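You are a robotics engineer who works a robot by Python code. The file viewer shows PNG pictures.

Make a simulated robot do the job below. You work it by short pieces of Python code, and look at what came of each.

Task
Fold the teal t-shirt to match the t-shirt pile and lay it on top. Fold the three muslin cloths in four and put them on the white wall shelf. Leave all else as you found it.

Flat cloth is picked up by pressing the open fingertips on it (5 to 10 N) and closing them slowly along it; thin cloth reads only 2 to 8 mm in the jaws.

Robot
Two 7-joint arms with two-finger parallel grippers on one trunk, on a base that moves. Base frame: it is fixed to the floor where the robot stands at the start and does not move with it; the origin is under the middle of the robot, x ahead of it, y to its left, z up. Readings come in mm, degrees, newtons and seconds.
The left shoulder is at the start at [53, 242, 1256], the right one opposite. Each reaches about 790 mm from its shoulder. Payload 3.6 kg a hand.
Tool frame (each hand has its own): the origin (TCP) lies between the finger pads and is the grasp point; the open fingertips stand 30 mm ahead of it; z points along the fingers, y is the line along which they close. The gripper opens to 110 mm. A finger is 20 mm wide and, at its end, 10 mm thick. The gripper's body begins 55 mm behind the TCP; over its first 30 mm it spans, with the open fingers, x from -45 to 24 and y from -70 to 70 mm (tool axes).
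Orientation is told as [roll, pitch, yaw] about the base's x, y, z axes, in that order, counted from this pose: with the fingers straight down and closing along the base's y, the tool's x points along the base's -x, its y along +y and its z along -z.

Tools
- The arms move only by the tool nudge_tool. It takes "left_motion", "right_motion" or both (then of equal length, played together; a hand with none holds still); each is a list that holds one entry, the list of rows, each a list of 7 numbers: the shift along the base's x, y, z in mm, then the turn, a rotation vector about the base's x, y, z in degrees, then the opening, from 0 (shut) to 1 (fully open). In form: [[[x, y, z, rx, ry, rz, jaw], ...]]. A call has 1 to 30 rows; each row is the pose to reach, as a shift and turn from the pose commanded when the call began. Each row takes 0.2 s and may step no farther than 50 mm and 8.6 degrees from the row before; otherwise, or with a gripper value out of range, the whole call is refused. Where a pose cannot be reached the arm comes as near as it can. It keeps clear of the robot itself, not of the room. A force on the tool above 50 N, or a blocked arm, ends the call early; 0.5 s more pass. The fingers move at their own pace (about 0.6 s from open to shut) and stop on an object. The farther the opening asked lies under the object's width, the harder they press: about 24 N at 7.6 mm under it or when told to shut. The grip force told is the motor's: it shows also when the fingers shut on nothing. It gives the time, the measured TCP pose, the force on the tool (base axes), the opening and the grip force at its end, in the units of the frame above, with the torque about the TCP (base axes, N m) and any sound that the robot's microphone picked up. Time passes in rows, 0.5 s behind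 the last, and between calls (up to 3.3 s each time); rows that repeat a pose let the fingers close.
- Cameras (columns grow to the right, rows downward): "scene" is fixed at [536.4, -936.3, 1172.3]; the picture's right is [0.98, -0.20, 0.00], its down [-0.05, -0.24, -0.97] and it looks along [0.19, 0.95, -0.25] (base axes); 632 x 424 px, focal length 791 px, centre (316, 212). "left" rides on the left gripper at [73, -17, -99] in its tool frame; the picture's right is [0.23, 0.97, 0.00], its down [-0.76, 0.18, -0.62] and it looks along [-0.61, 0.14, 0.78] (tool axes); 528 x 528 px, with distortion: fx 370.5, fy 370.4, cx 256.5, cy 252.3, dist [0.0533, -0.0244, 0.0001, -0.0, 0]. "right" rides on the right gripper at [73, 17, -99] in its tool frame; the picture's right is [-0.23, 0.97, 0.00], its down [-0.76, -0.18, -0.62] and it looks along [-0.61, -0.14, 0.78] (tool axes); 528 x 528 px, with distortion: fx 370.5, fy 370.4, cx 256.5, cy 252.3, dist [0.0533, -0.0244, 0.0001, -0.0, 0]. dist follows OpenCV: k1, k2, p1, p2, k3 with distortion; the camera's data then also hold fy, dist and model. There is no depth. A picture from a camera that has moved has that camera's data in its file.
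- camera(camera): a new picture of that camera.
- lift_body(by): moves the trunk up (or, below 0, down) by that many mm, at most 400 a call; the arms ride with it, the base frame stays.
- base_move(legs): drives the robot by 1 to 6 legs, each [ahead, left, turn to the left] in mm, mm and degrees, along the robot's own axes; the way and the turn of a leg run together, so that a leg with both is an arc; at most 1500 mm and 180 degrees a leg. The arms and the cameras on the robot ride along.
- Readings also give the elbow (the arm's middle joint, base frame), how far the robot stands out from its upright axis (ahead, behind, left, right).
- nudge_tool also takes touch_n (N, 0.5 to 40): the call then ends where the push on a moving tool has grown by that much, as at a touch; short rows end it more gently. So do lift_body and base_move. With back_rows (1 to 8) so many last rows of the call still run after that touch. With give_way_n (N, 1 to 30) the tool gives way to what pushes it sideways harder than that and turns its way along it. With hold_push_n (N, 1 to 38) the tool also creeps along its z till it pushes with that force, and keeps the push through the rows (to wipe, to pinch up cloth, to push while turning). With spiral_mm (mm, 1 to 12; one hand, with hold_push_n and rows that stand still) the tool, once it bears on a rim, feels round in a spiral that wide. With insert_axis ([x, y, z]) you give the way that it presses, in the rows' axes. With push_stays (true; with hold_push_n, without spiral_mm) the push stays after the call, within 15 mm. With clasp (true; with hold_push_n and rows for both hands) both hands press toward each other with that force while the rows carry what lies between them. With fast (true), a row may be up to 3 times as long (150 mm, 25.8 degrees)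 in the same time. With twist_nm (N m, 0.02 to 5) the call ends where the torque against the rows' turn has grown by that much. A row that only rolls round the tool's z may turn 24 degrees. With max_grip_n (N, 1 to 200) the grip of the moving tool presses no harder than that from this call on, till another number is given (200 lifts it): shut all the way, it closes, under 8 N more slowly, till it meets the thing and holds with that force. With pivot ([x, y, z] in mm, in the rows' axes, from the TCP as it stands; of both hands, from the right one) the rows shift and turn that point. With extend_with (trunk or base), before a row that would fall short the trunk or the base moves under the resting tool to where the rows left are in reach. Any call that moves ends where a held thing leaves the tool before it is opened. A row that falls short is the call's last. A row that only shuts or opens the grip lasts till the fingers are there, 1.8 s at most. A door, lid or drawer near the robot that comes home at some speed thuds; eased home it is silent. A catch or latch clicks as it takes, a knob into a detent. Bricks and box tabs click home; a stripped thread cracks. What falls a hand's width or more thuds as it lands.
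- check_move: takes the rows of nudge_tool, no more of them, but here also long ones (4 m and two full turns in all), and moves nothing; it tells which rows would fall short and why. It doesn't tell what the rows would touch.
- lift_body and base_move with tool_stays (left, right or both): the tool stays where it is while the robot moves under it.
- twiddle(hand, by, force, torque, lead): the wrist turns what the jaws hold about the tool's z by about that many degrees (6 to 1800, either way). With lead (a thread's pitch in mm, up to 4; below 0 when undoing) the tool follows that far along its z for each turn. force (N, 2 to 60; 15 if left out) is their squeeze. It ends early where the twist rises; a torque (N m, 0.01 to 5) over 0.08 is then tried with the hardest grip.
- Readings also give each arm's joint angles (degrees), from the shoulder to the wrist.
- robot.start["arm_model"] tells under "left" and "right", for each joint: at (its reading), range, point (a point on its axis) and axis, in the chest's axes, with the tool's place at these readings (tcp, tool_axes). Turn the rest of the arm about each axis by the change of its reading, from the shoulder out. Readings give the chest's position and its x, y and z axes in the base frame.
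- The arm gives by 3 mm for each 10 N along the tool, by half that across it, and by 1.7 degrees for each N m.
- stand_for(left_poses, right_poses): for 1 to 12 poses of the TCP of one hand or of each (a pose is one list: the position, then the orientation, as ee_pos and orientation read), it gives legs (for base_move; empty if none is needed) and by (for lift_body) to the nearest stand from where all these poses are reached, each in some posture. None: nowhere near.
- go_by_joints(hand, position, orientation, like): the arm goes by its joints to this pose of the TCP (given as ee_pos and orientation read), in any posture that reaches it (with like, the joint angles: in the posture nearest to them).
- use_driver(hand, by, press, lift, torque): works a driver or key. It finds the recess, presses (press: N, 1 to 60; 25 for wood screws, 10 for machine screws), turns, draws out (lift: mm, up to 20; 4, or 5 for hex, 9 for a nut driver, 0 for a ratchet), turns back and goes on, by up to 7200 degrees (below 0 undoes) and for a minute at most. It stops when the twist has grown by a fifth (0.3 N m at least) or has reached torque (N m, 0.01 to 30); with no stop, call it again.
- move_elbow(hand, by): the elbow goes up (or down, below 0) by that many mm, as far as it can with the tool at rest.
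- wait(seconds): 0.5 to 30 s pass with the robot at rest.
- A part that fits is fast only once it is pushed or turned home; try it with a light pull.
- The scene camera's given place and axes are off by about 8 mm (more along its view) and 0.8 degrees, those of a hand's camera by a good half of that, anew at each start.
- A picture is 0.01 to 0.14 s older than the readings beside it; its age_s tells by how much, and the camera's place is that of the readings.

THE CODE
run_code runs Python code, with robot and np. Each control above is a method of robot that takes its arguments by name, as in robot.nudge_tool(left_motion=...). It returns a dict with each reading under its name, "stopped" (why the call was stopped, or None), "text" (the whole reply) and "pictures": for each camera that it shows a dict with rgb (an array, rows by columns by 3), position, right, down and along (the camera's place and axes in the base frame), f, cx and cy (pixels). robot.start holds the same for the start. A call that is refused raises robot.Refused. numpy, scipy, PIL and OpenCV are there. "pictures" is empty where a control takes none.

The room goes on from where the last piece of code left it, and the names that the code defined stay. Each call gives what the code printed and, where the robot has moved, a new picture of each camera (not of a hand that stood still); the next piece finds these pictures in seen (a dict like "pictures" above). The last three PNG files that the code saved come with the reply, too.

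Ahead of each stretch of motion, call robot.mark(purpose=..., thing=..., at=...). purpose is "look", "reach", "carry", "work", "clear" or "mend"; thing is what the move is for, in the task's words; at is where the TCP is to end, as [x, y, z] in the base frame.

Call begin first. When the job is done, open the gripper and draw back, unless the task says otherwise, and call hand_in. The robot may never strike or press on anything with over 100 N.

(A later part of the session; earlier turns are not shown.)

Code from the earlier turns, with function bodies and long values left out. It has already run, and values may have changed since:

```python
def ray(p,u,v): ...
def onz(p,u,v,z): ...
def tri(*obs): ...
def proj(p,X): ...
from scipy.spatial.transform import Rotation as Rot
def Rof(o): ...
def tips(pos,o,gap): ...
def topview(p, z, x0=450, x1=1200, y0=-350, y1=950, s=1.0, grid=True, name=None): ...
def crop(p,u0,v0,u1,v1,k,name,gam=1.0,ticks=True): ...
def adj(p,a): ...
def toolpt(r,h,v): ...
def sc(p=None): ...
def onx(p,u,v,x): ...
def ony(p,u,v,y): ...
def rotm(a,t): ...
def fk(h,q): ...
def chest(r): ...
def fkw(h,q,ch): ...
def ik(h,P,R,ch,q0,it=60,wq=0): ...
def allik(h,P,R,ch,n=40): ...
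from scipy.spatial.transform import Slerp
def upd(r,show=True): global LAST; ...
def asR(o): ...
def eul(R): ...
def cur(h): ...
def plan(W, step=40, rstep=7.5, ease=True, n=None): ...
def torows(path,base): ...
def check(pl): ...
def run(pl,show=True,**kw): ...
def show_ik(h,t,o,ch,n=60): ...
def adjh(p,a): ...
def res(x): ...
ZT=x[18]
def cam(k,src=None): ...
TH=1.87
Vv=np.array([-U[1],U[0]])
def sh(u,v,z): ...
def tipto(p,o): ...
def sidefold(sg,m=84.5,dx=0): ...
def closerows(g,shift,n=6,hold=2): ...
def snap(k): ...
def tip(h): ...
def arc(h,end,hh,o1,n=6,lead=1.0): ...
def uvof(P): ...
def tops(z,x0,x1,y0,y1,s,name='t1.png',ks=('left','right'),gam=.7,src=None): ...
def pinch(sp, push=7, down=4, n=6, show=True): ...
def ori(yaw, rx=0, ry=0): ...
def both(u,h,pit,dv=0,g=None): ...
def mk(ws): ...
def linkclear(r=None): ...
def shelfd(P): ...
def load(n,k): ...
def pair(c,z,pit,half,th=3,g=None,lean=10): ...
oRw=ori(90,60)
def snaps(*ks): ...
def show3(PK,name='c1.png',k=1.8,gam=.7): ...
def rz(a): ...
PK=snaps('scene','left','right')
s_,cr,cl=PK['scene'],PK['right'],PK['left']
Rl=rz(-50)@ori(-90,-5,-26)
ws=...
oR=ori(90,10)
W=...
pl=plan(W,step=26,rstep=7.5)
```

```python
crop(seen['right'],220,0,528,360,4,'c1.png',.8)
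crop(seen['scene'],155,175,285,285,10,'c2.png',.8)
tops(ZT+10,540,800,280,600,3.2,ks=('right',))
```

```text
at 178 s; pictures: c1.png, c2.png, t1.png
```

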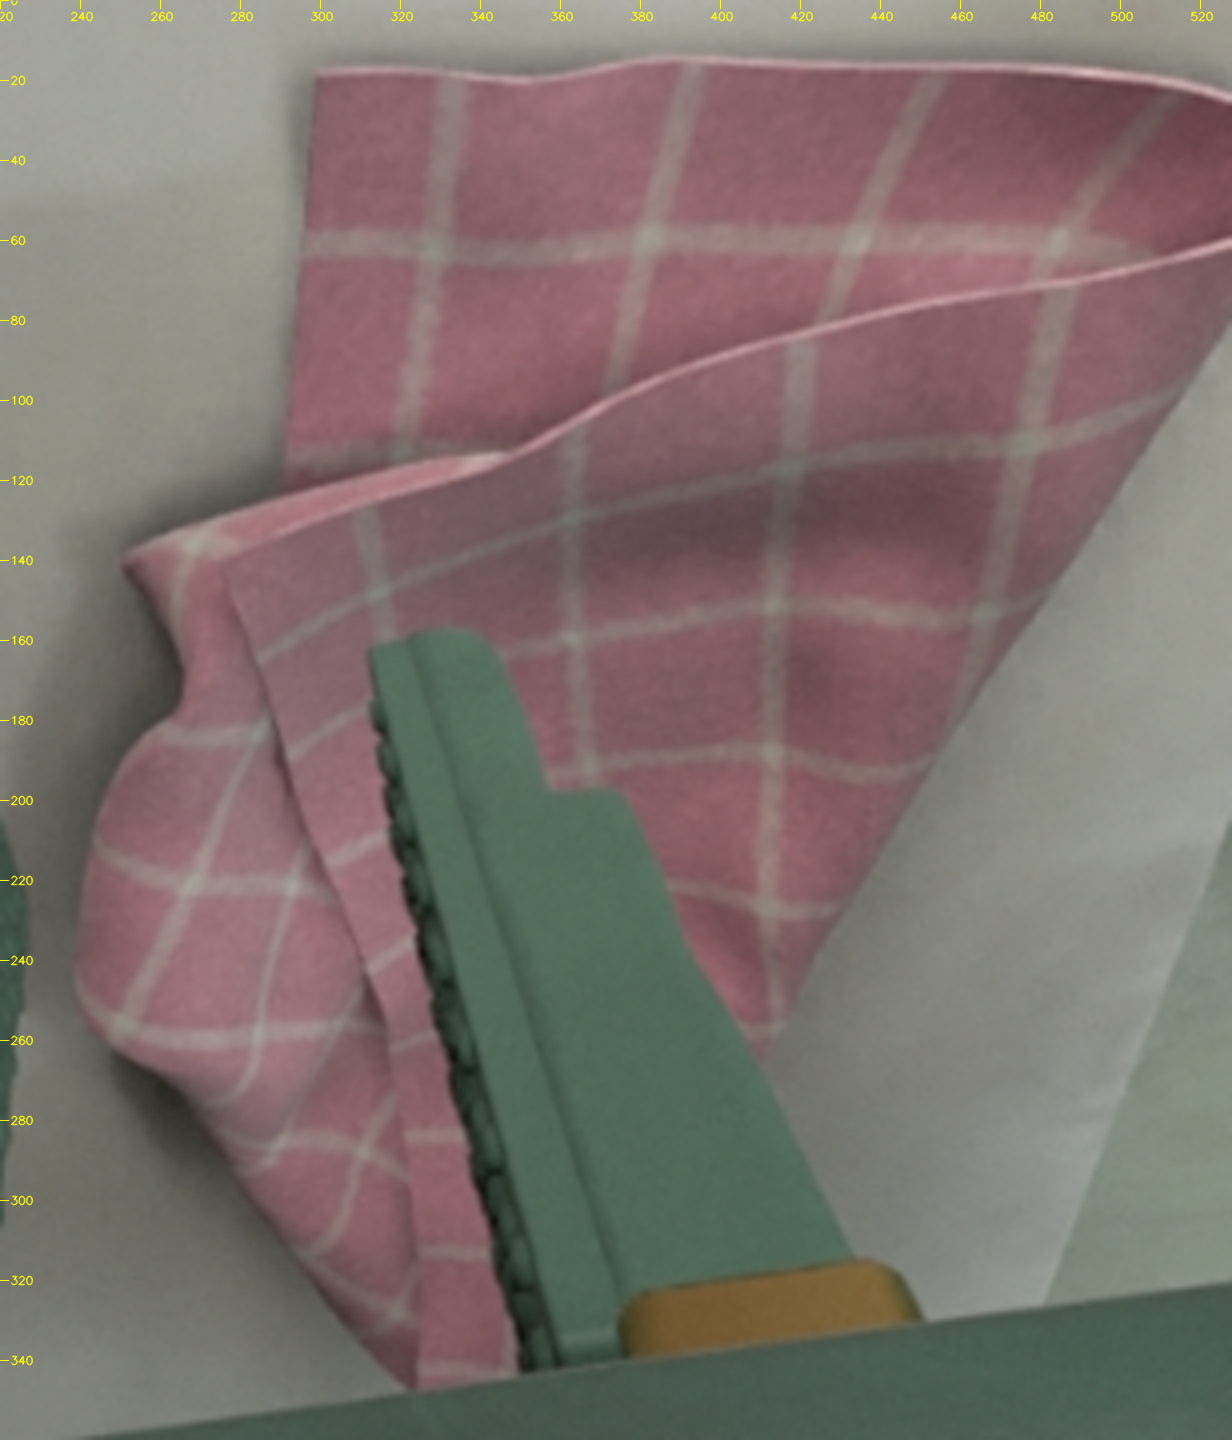

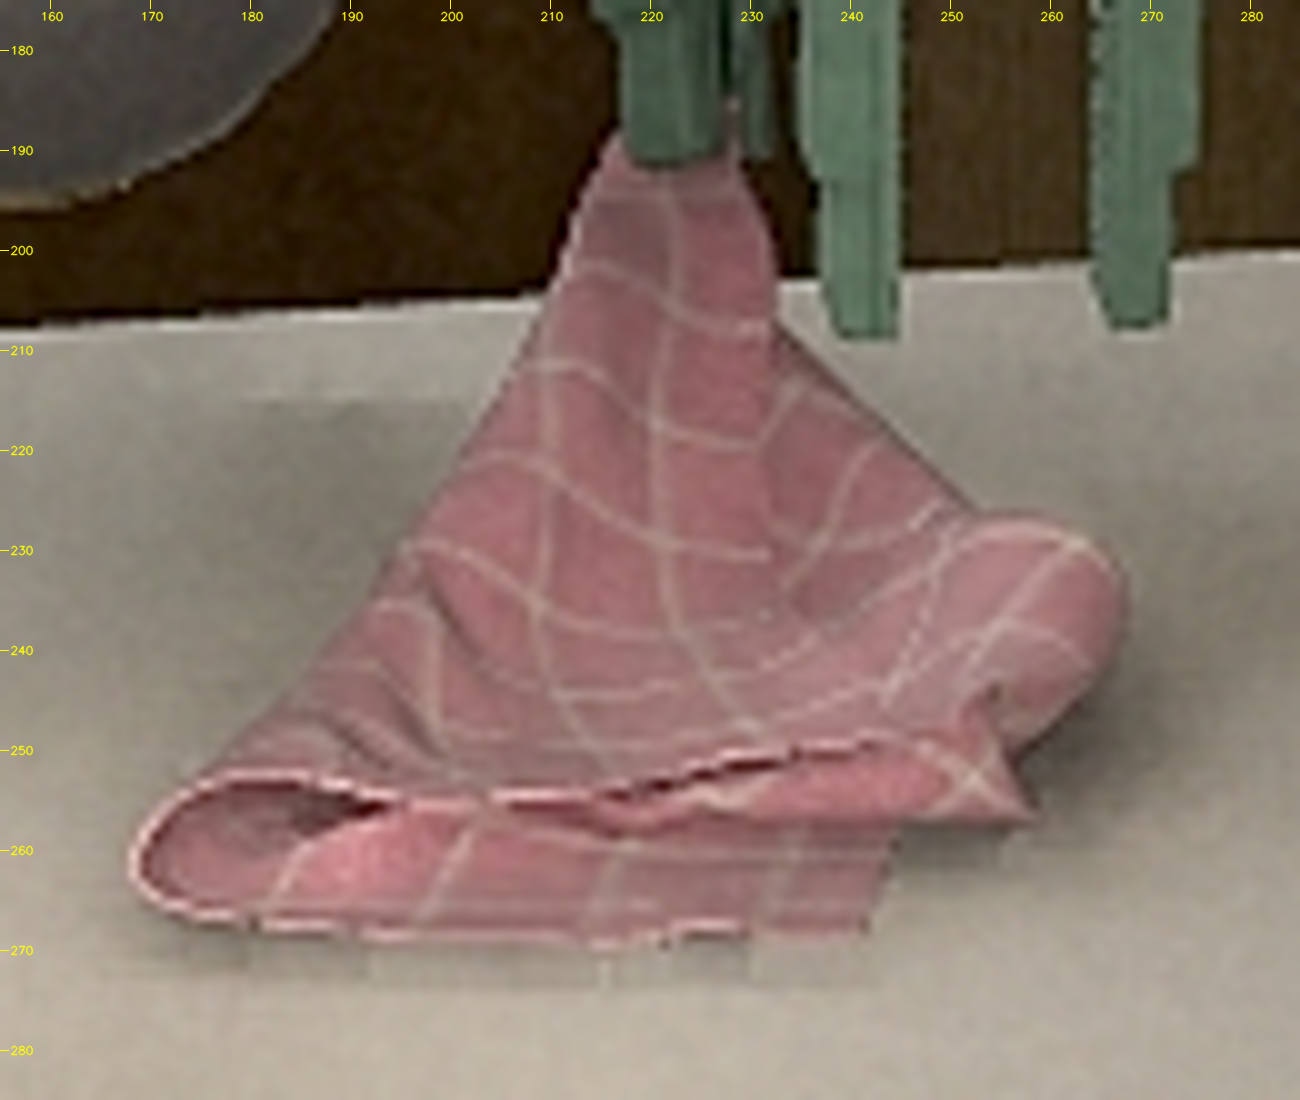

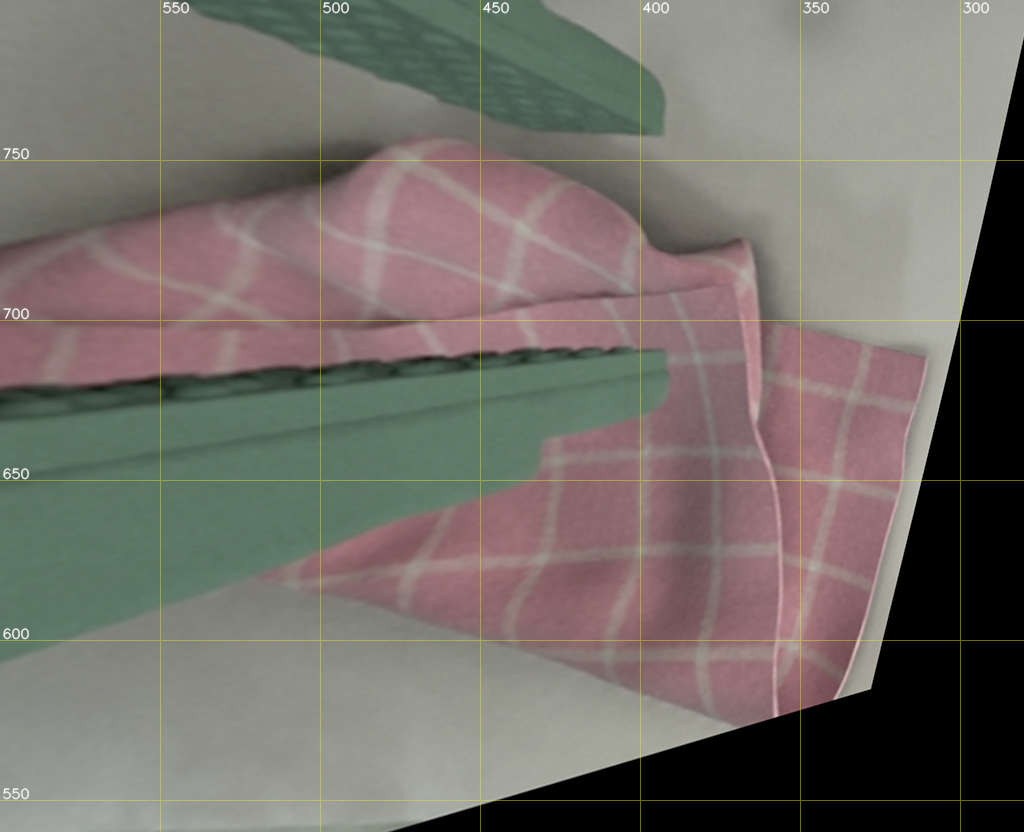

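```python
robot.mark(purpose='work',thing='pink muslin cloth, hang it to get a second corner',at=[690,420,1135])
o1=ori(-235,-20,0);o2=ori(-235,-22,-12)
W={'left':[(tipto([690,520,930],o1),o1,0),(tipto([690,450,1040],o2),o2,0),(tipto([690,420,1104],o2),o2,0)],
   'right':[(tipto([700,280,885],ori(90,28)),ori(90,28),42),(tipto([685,245,892],ori(90,50)),ori(90,50),50),(tipto([680,235,893],oRw),oRw,50)]}
pl=plan(W,step=22,rstep=6)
if check(pl): r=run(pl)
```

```text
16 rows: every row is in reach
t 182.5 stopped: None | base [142.5, 428.1, 0.7] chest [249.7, 430.7, 1054.4]
  left [684.1, 431.6, 1131.2] [2.7, 24.7, 123.4] F [0.3, -0.4, 0.4] gap 1.8 24.2 elb [572.9, 702.0, 1107.1] q [114.0, 9.0, -49.0, 83.0, 140.0, -139.0, -110.0]
  right [679.6, 208.2, 908.0] [-0.3, -60.2, 90.0] F [-2.0, 0.0, 0.7] gap 51.0 0.1 elb [419.0, -53.1, 917.0] q [58.0, 54.0, -29.0, 99.0, 146.0, -94.0, -31.0]
  >> ["left joints allow a turn about the tool's z of: [80.0, -330.0]", "right joints allow a turn about the tool's z of: [230.0, -190.0]"]
at 183 s; pictures: scene, right, left
```

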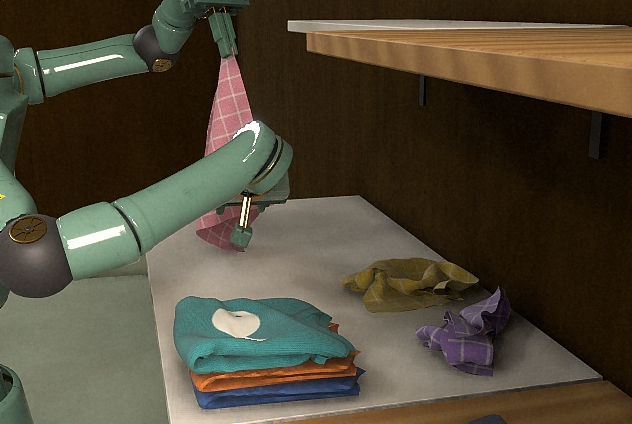

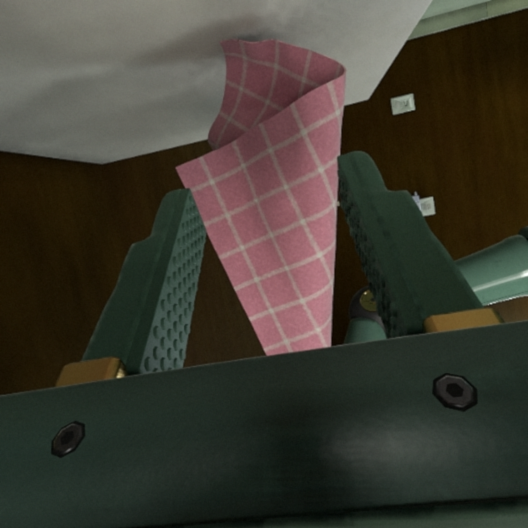

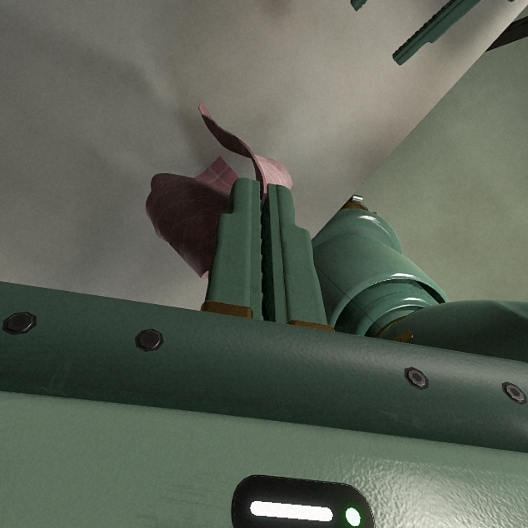

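```python
PK=snaps('scene','left','right')
show3(PK)
crop(PK['scene'],160,50,290,290,5,'c2.png',.8);
```

```text
at 185 s; pictures: c1.png, c2.png
```

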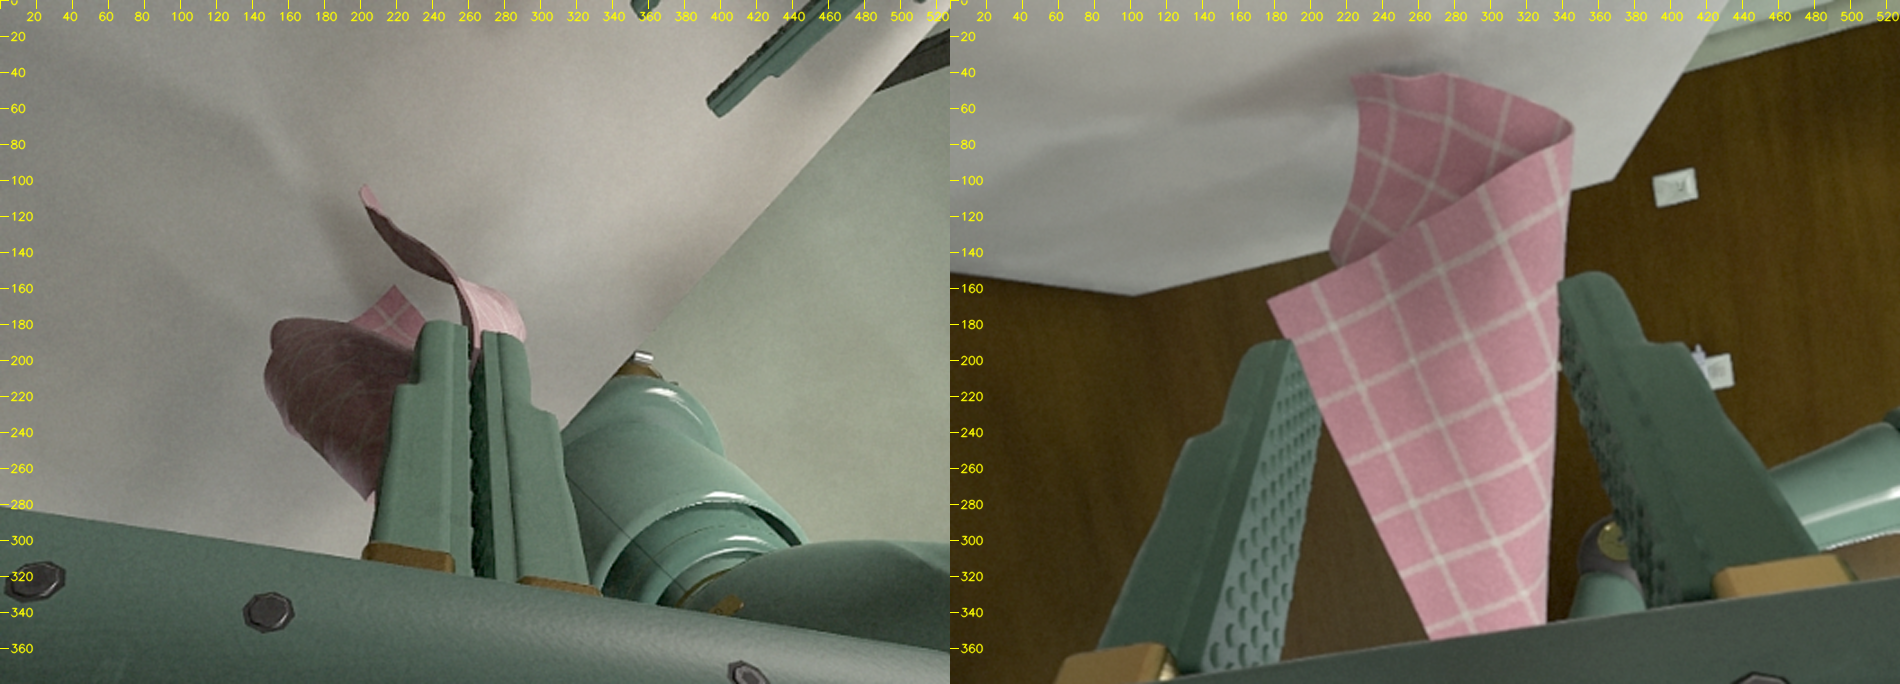

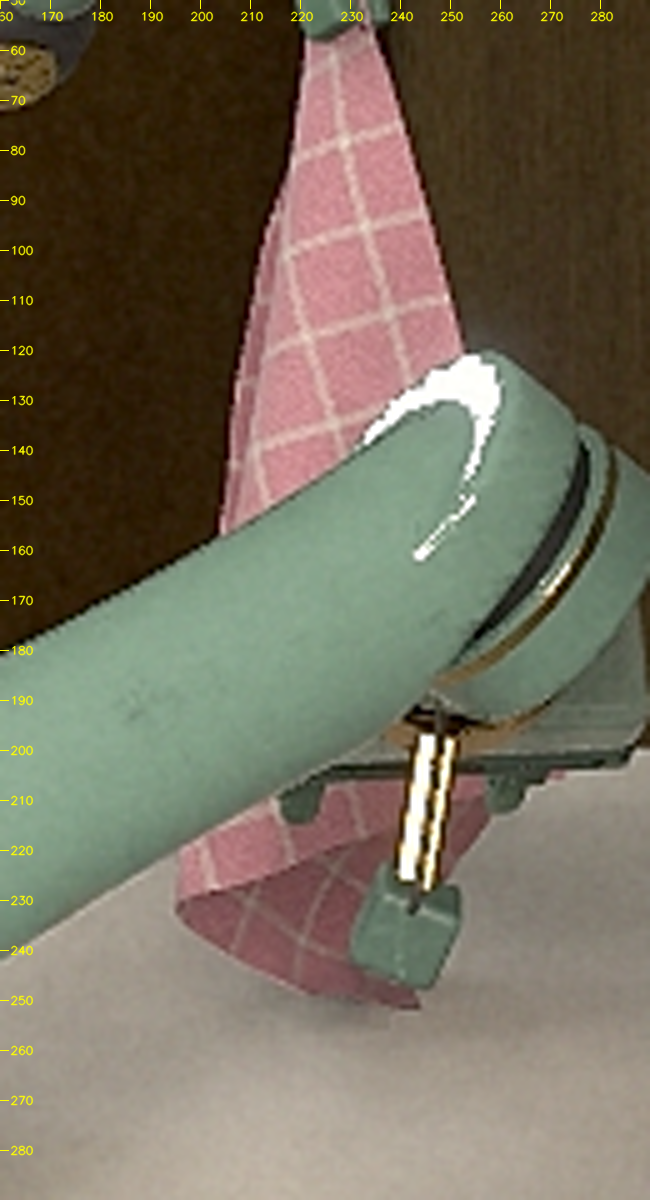

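```python
s_,cr,cl=PK['scene'],PK['right'],PK['left']
print('D',tri((cr,176,167),(cl,202,102),(s_,273,205)),'fold',tri((cr,346,72),(s_,195,231)),'C',tri((cr,222.5,42),(cl,219,158)))
o1=ori(-265,-22,-8);o2=ori(-295,-22,-4)
pl=plan({'left':[(tipto([682,420,1110],o1),o1,0),(tipto([678,420,1107],o2),o2,0)]},n=14)
if check(pl): r=run(pl)
```

```text
D (array([755.4, 382.4, 855.3]), [4.4, 2.5, 2.8]) fold (array([620.4, 405.4, 810.6]), [2.4, 2.4]) C (array([705.8, 409.6, 769.8]), [3.5, 3.5])
14 rows: every row is in reach
t 188.7 stopped: None | base [142.5, 428.1, 0.7] chest [249.4, 430.8, 1055.4]
  left [675.4, 430.7, 1134.2] [-13.7, 17.9, 61.8] F [0.4, -0.9, 0.4] gap 1.8 23.3 elb [574.1, 689.1, 1107.8] q [114.0, 6.0, -46.0, 78.0, 151.0, -148.0, -161.0]
  right [679.6, 208.2, 908.0] [-0.3, -60.2, 90.0] F [-2.1, -0.1, 0.7] gap 51.0 0.1 elb [418.9, -52.1, 918.2] q [57.0, 54.0, -29.0, 98.0, 146.0, -94.0, -31.0]
  >> ["left joints allow a turn about the tool's z of: [20.0, -360.0]"]
at 189 s; pictures: scene, left
```

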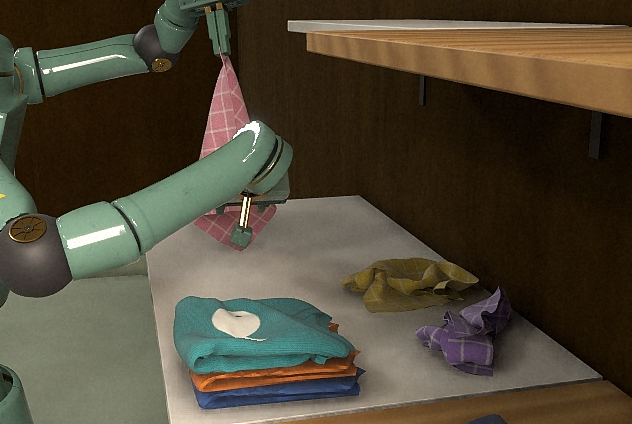

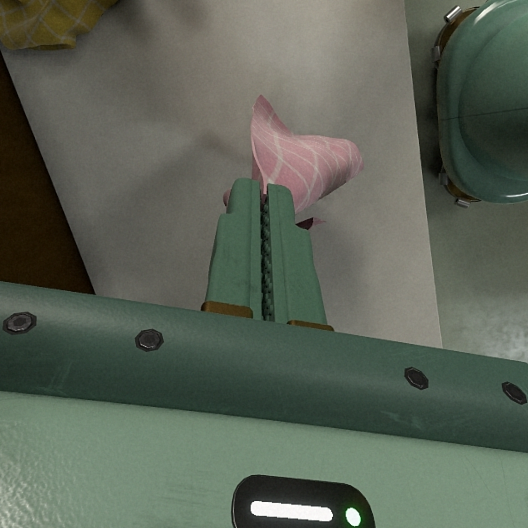

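```python
PK=snaps('scene','left','right')
show3(PK)
```

```text
at 189 s; pictures: c1.png
```

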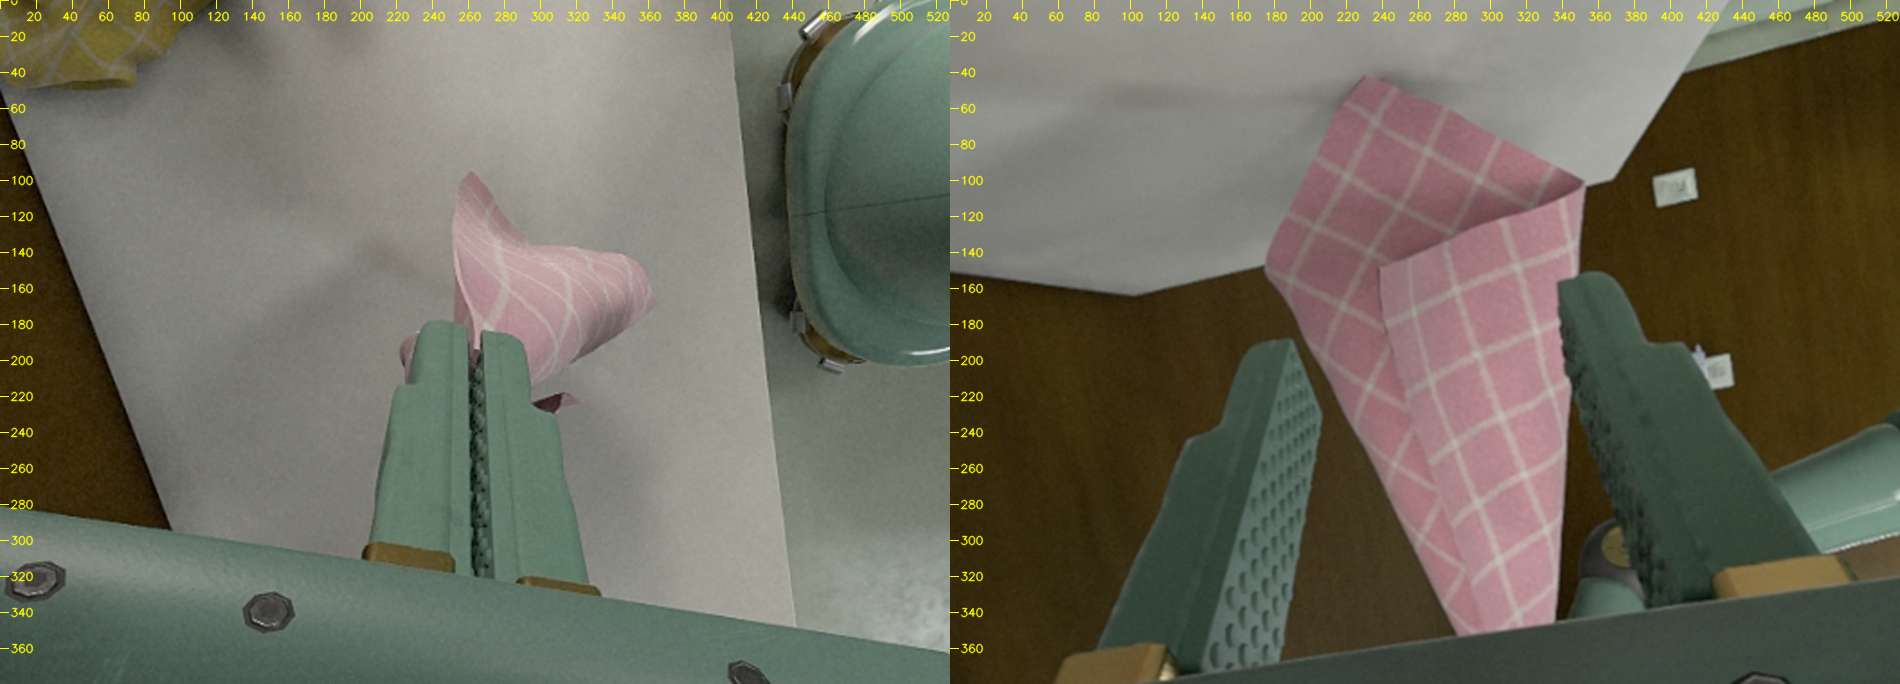

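```python
s_,cr,cl=PK['scene'],PK['right'],PK['left']
D,e=tri((cr,239,148),(cl,262,95));print('D',D,e)
for a,b in[((255,143),(271,107)),((275,133),(285,128)),((305,121),(312,136)),((352,103),(363,165))]:print(tri((cr,*a),(cl,*b)))
for a,b in[((242,178),(256,102)),((250,217),(252,112)),((259,254),(251,125))]:print('AD',tri((cr,*a),(cl,*b)))
crop(cl,220,80,380,240,6,'c1.png',.9);
```

```text
D [700.4 350.2 857.8] [2.8, 2.8]
(array([692.3, 363.1, 855.2]), [1.1, 1.1])
(array([680.6, 385.6, 848.2]), [0.8, 0.8])
(array([655.9, 399.1, 842.1]), [0.4, 0.4])
(array([610.5, 440.6, 829.5]), [3.6, 3.6])
AD (array([704.1, 357.3, 876.9]), [1.9, 1.9])
AD (array([705.4, 367.4, 904.9]), [1.8, 1.8])
AD (array([704.7, 379.2, 934.6]), [2.7, 2.7])
at 189 s; pictures: c1.png
```

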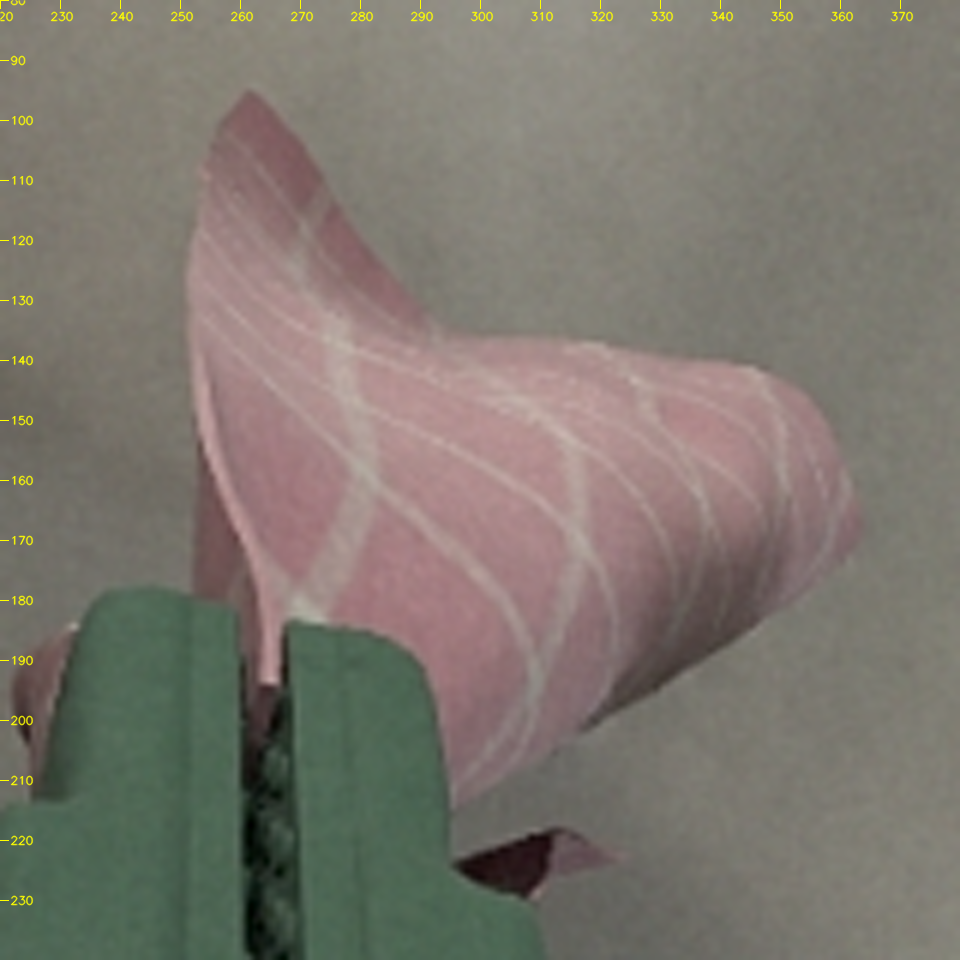

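```python
robot.mark(purpose='reach',thing='pink muslin cloth, second corner',at=[695,345,874])
og=rz(12)@ori(90,65);ax=og[:,2];T=np.array([690,372,861.5]);print(ax)
pl=plan({'right':[(tipto(T-ax*75,og),og,46),(tipto(T-ax*30,og),og,46)]},step=22)
if check(pl): r=run(pl)
PK2=snaps('left','right');show3(PK2)
```

```text
[-0.18843198  0.88650279 -0.42261826]
8 rows: every row is in reach
t 191.2 stopped: None | base [142.5, 428.1, 0.7] chest [249.4, 430.8, 1055.4]
  left [675.6, 430.8, 1134.2] [-13.8, 17.9, 61.9] F [0.5, -0.7, 0.3] gap 1.8 24.6 elb [574.1, 689.1, 1107.8] q [114.0, 6.0, -46.0, 78.0, 150.0, -148.0, -161.0]
  right [701.0, 319.1, 887.1] [0.3, -64.7, 101.9] F [-1.7, 0.1, 0.8] gap 45.0 0.1 elb [486.1, 30.0, 890.0] q [65.0, 34.0, -38.0, 87.0, 143.0, -99.0, -34.0]
  >> ["right joints allow a turn about the tool's z of: [230.0, -180.0]"]
at 192 s; pictures: scene, right, c1.png
```

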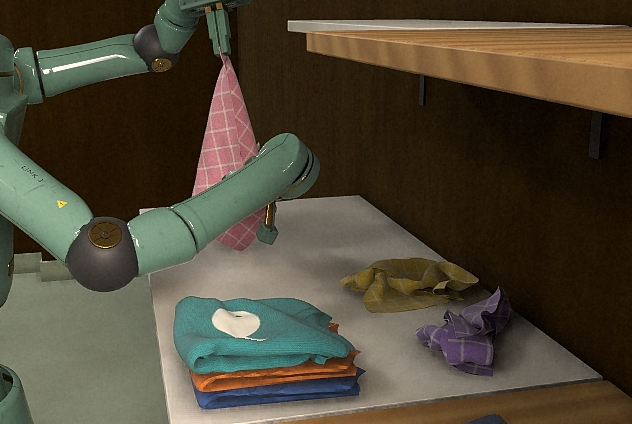

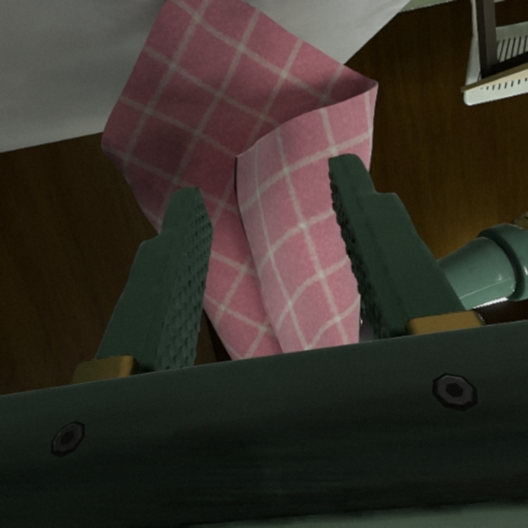

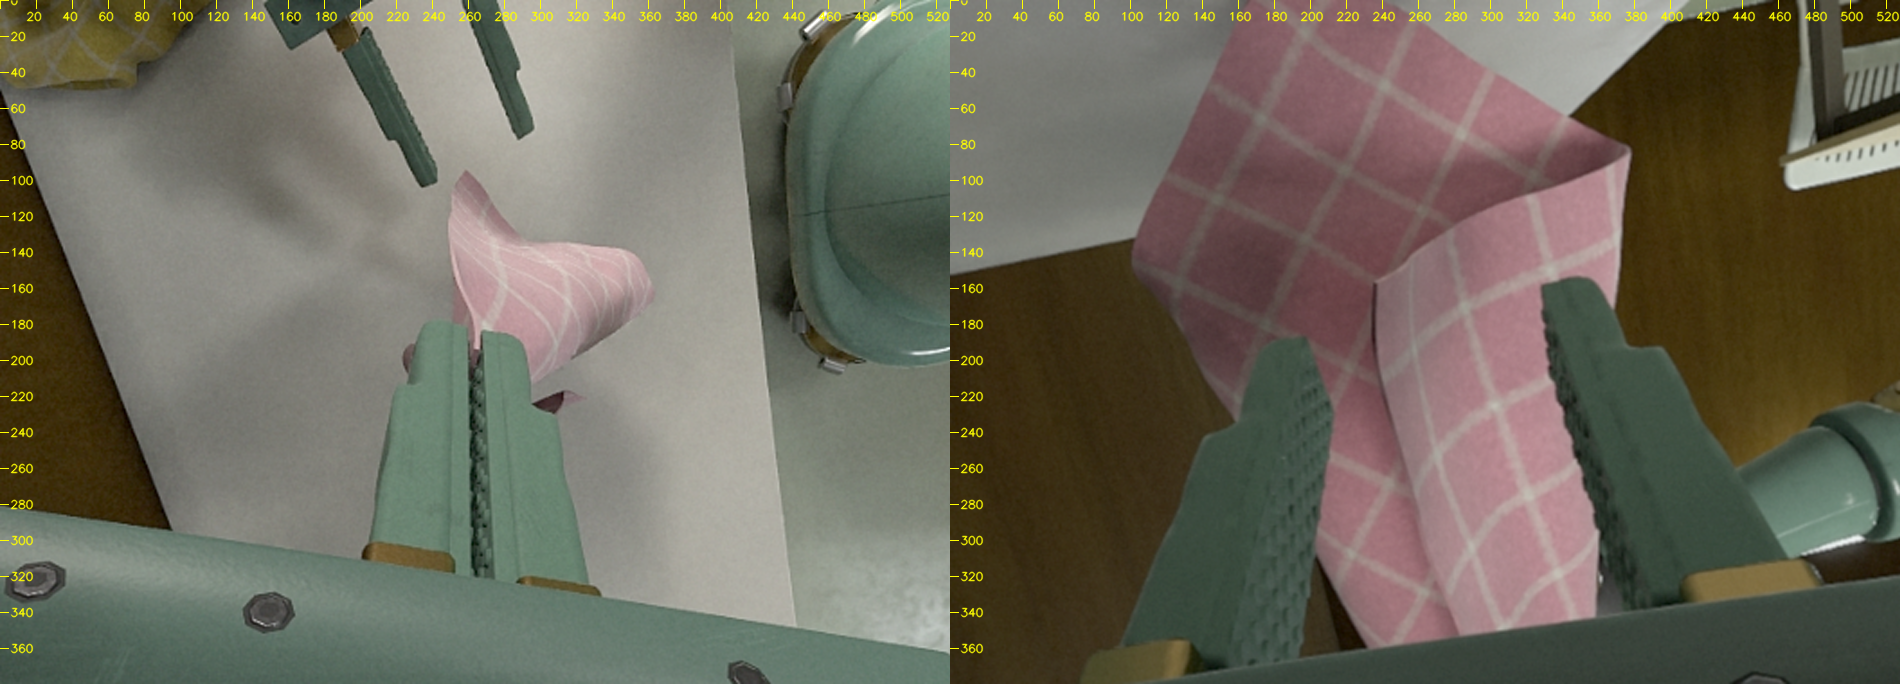

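```python
D,e=tri((PK2['right'],236,157),(PK2['left'],259,94));p,R,_=cur('right');Dt=R.T@(D-p);print(D,e,'in tool',Dt.round(1))
# wanted: corner at tool x=+8 (finger's lower side), y=-3, z=8
T2=p+R@(Dt-[8,-4,8])
print('move',(T2-p).round(1))
pl=plan({'right':[(T2,None,46)]},step=12)
pl['right']+=[(T2,pl['right'][-1][1],g) for g in(30,15,0,0)]
if np.linalg.norm(T2-p)<45 and check(pl): r=run(pl)
```

```text
[701.9 349.1 857.9] [1.4, 1.4] in tool [13.9 -7.3 38.8]
move [ -2.2  25.4 -18.5]
9 rows: every row is in reach
t 194.1 stopped: None | base [142.5, 428.1, 0.7] chest [249.4, 430.8, 1055.4]
  left [675.6, 430.8, 1134.2] [-13.8, 17.9, 61.9] F [0.4, -0.7, 0.3] gap 1.8 24.5 elb [574.1, 689.1, 1107.8] q [114.0, 6.0, -46.0, 78.0, 150.0, -148.0, -161.0]
  right [699.6, 344.8, 867.9] [0.6, -64.7, 101.5] F [-1.4, 0.2, 0.8] gap 2.0 24.2 elb [488.1, 46.0, 876.9] q [64.0, 31.0, -39.0, 87.0, 139.0, -96.0, -35.0]
  >> ["right joints allow a turn about the tool's z of: [230.0, -180.0]"]
at 194 s; pictures: scene, right
```

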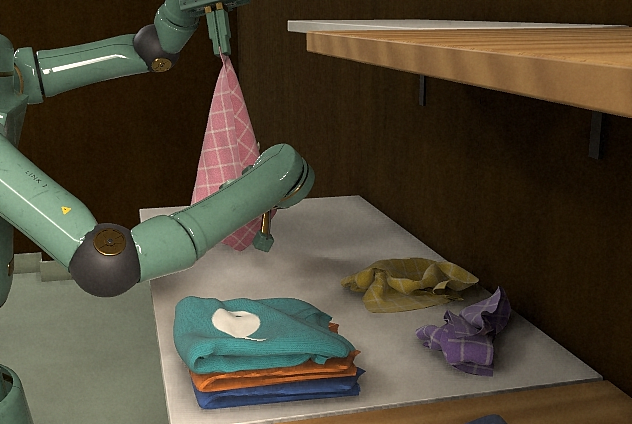

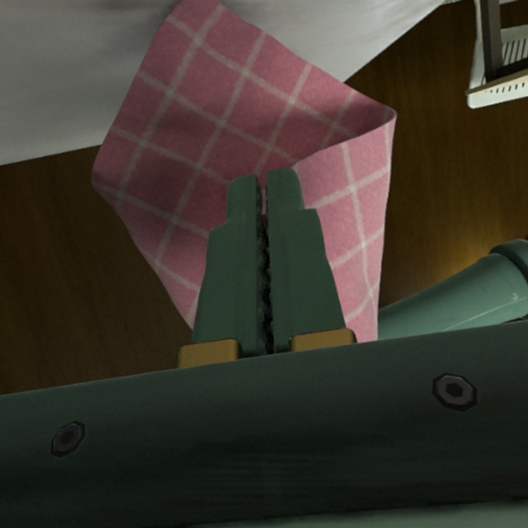

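```python
EP={'left':np.array([6.,0,28]),'right':np.array([0.,0,8])}   # where the top edge leaves each grip, tool frame
def ept(h): p,R,_=cur(h);return p+R@EP[h]
def at(h,P,R,g=None): return (np.array(P,float)-R@EP[h],R,g)
def swing(c1,d1,Rl1,Rr1,dist,n=5):
    a,b=ept('left'),ept('right');c0=(a+b)/2;d0=(a-b);L0=np.linalg.norm(d0);d0/=L0;d1=np.array(d1,float)/np.linalg.norm(d1)
    ang=np.arccos(np.clip(d0@d1,-1,1));sl=Slerp([0,1],Rot.from_matrix([cur('left')[1],Rl1]));sr=Slerp([0,1],Rot.from_matrix([cur('right')[1],Rr1]));ws=[]
    for t in np.linspace(0,1,n+1)[1:]:
        d=(np.sin((1-t)*ang)*d0+np.sin(t*ang)*d1)/np.sin(ang);c=c0+(np.array(c1)-c0)*t;L=(dist if t>.99 else min(dist,L0)-12) if L0>dist-30 else L0+(dist-L0)*t
        ws.append((at('left',c+d*L/2,sl(t).as_matrix()),at('right',c-d*L/2,sr(t).as_matrix())))
    return mk(ws)
print(np.linalg.norm(ept('left')-ept('right')))
def hang(pit,ll=45,lr=5): return rz(TH)@ori(-270,-ll,pit),rz(TH)@ori(90,lr,pit)
robot.mark(purpose='work',thing='pink muslin cloth, open it out',at=[600,552,1080])
pl=plan(swing([600,430,1065],[*Vv,0],*hang(-10),242),step=24,rstep=6)
if check(pl): r=run(pl)
```

```text
254.78876817710338
12 rows: every row is in reach
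t 197.3 stopped: None | base [142.5, 428.1, 0.7] chest [249.1, 431.0, 1055.9]
  left [592.9, 575.2, 1080.5] [-13.6, 44.2, 82.2] F [0.7, -1.3, 0.8] gap 1.8 24.2 elb [509.1, 853.1, 968.8] q [82.0, 37.0, -19.0, 122.0, 148.0, -126.0, -149.0]
  right [602.3, 307.6, 1073.5] [-10.1, -4.8, 92.8] F [-0.7, -0.5, -0.6] gap 2.0 24.0 elb [516.9, 26.1, 1153.0] q [128.0, 37.0, -73.0, 113.0, 155.0, -129.0, 35.0]
  >> ["left joints allow a turn about the tool's z of: [40.0, -360.0]", "right joints allow a turn about the tool's z of: [170.0, -220.0]"]
at 197 s; pictures: scene, right, left
```

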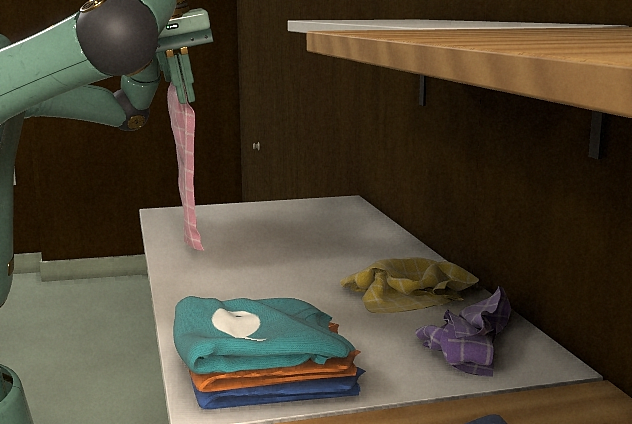

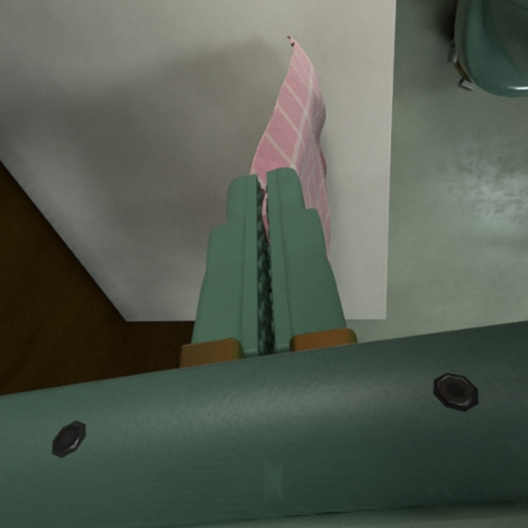

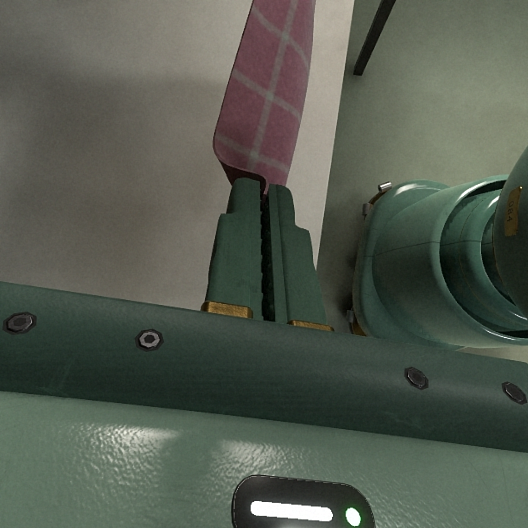

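```python
print(tri((cam('scene'),203.5,250),(cam('right'),291,37)))
def edge2(x,h,pit,yc=430,dist=242,g=None,ll=45,lr=5):
    Rl,Rr=hang(pit,ll,lr);c=np.array([x,yc+(x-600)*np.tan(np.radians(TH)),ZT+h]);d=np.r_[Vv,0]*dist/2
    return at('left',c+d,Rl,g),at('right',c-d,Rr,g)
robot.mark(purpose='work',thing='pink muslin cloth, fold in half',at=[775,560,905])
pl=plan(mk([edge2(535,298,-5,dist=245),edge2(515,265,-3,dist=245),edge2(530,222,-3,dist=245),edge2(620,195,-10,dist=245),edge2(710,150,-18,dist=245),edge2(780,122,-24,dist=245)]),step=26)
if check(pl): r=run(pl)
print(linkclear())
crop(snap('scene'),130,130,350,290,8,'c1.png',.8);
```

```text
(array([626.7, 326.7, 796.6]), [1.4, 1.4])
18 rows: left hand would fall short: row 16, 17, 18 (row 16: joint 6, 7 at its end (1 is at the shoulder); short by 21.0 mm and 2.0 degrees; another posture of the arm reaches the last pose; with extend_with the robot looks for a place from which the rows are in reach)
{'left': 225, 'right': 150}
at 198 s; pictures: scene, c1.png
```

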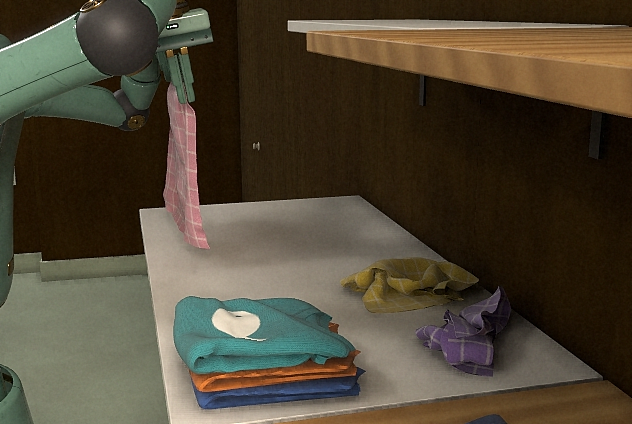

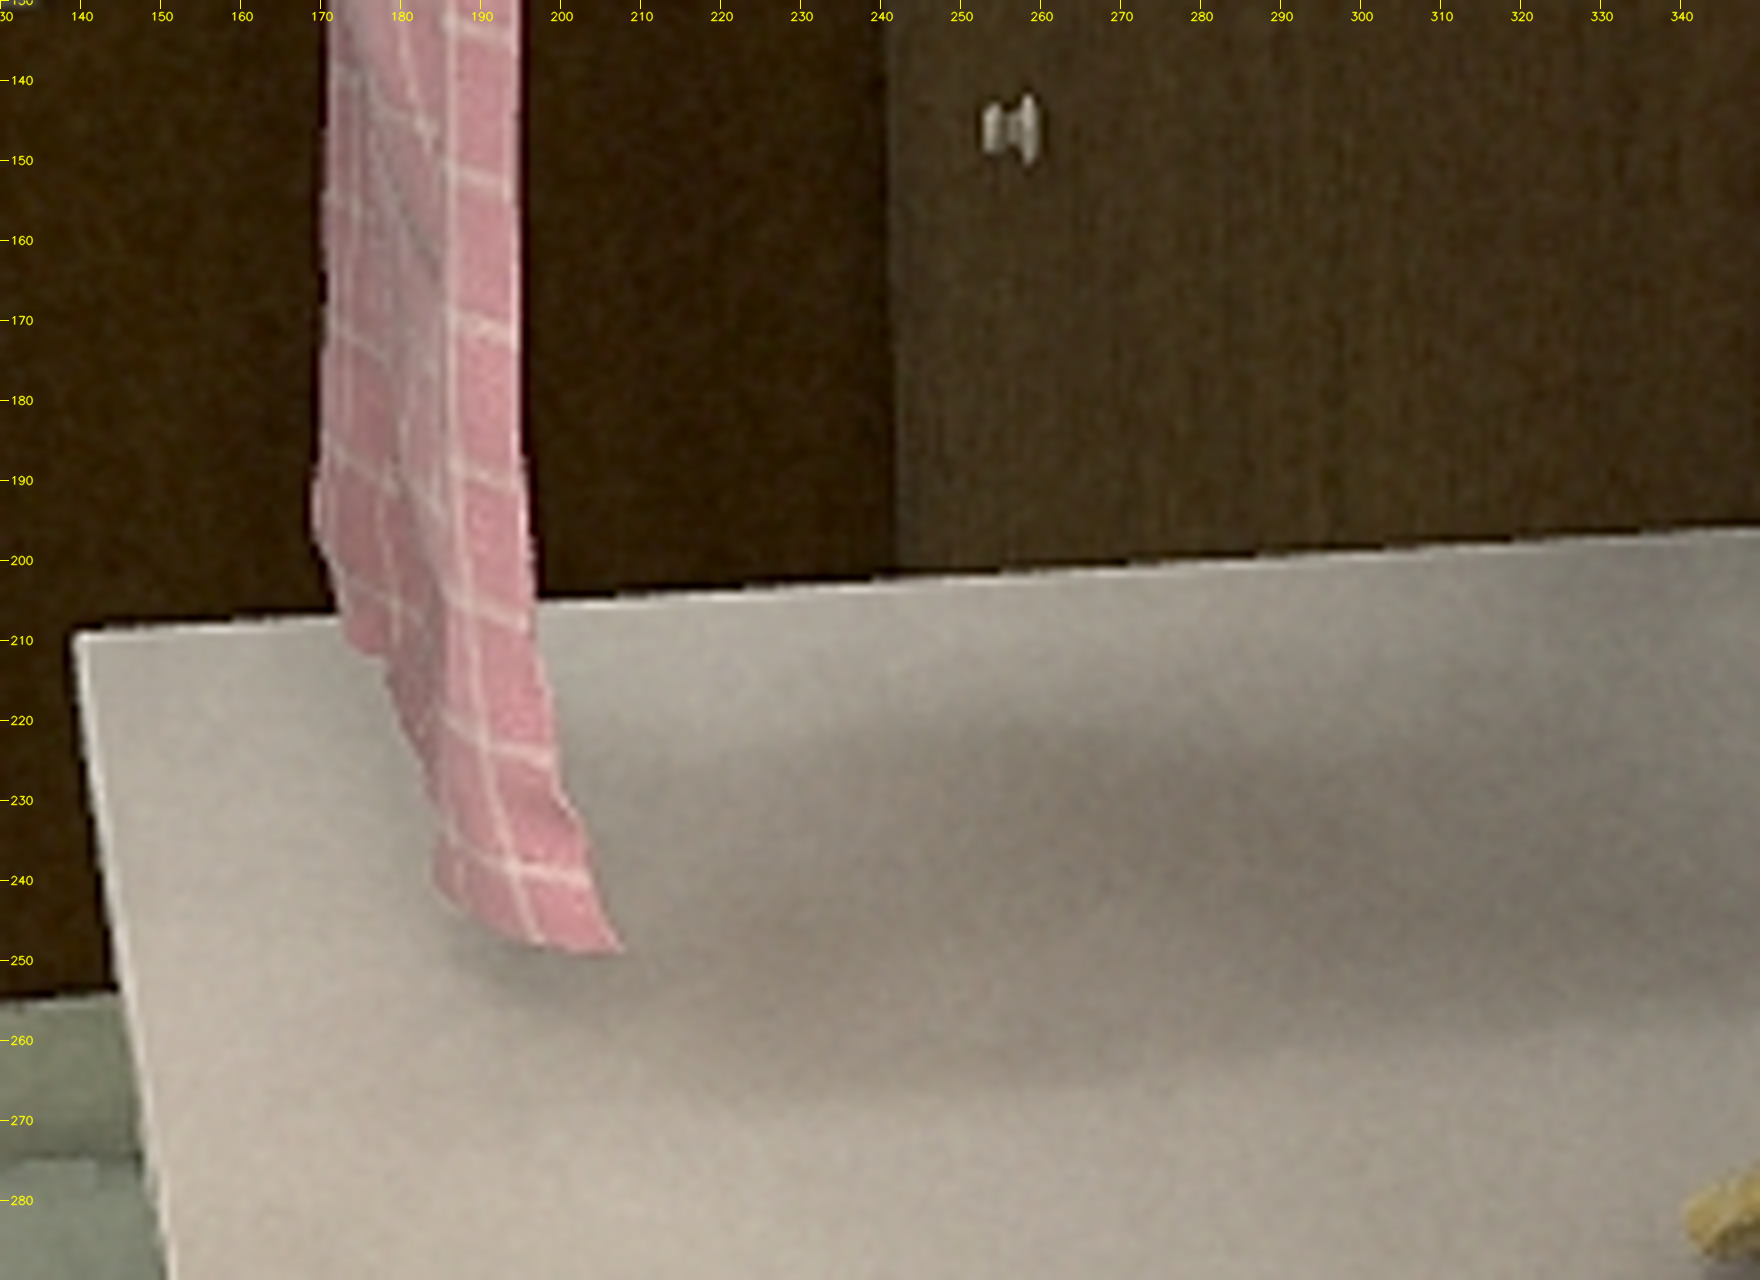

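```python
def edge2(x,h,pit,yc=430,dist=245,g=None,ll=45,lr=5,tw=0):
    Rl,Rr=rz(TH)@ori(-270+tw,-ll,pit),rz(TH)@ori(90,lr,pit);c=np.array([x,yc+(x-600)*np.tan(np.radians(TH)),ZT+h]);d=np.r_[Vv,0]*dist/2
    return at('left',c+d,Rl,g),at('right',c-d,Rr,g)
pl=plan(mk([edge2(530,298,-5),edge2(505,265,-3),edge2(525,218,-3),edge2(620,192,-10,tw=8),edge2(710,148,-16,tw=22),edge2(775,120,-20,tw=32)]),step=26)
if check(pl): r=run(pl)
print(linkclear())
crop(snap('scene'),130,130,350,290,8,'c1.png',.8);
```

```text
19 rows: every row is in reach
t 203.9 stopped: None | base [142.5, 428.1, 0.7] chest [249.4, 430.9, 1055.7]
  left [761.3, 580.7, 896.2] [5.4, 48.1, 118.0] F [0.2, -0.7, 0.6] gap 1.8 24.3 elb [487.2, 752.1, 843.1] q [58.0, 15.0, -8.0, 95.0, 106.0, -123.0, -170.0]
  right [776.4, 313.5, 889.3] [-19.9, -4.9, 94.1] F [-1.1, -0.4, -0.7] gap 2.0 23.6 elb [550.9, 68.0, 984.1] q [91.0, 28.0, -64.0, 93.0, 100.0, -114.0, 2.0]
  >> ["left joints allow a turn about the tool's z of: [0.0, -360.0]", "right joints allow a turn about the tool's z of: [170.0, -170.0]"]
{'left': 234, 'right': 59}
at 204 s; pictures: scene, right, left, c1.png
```

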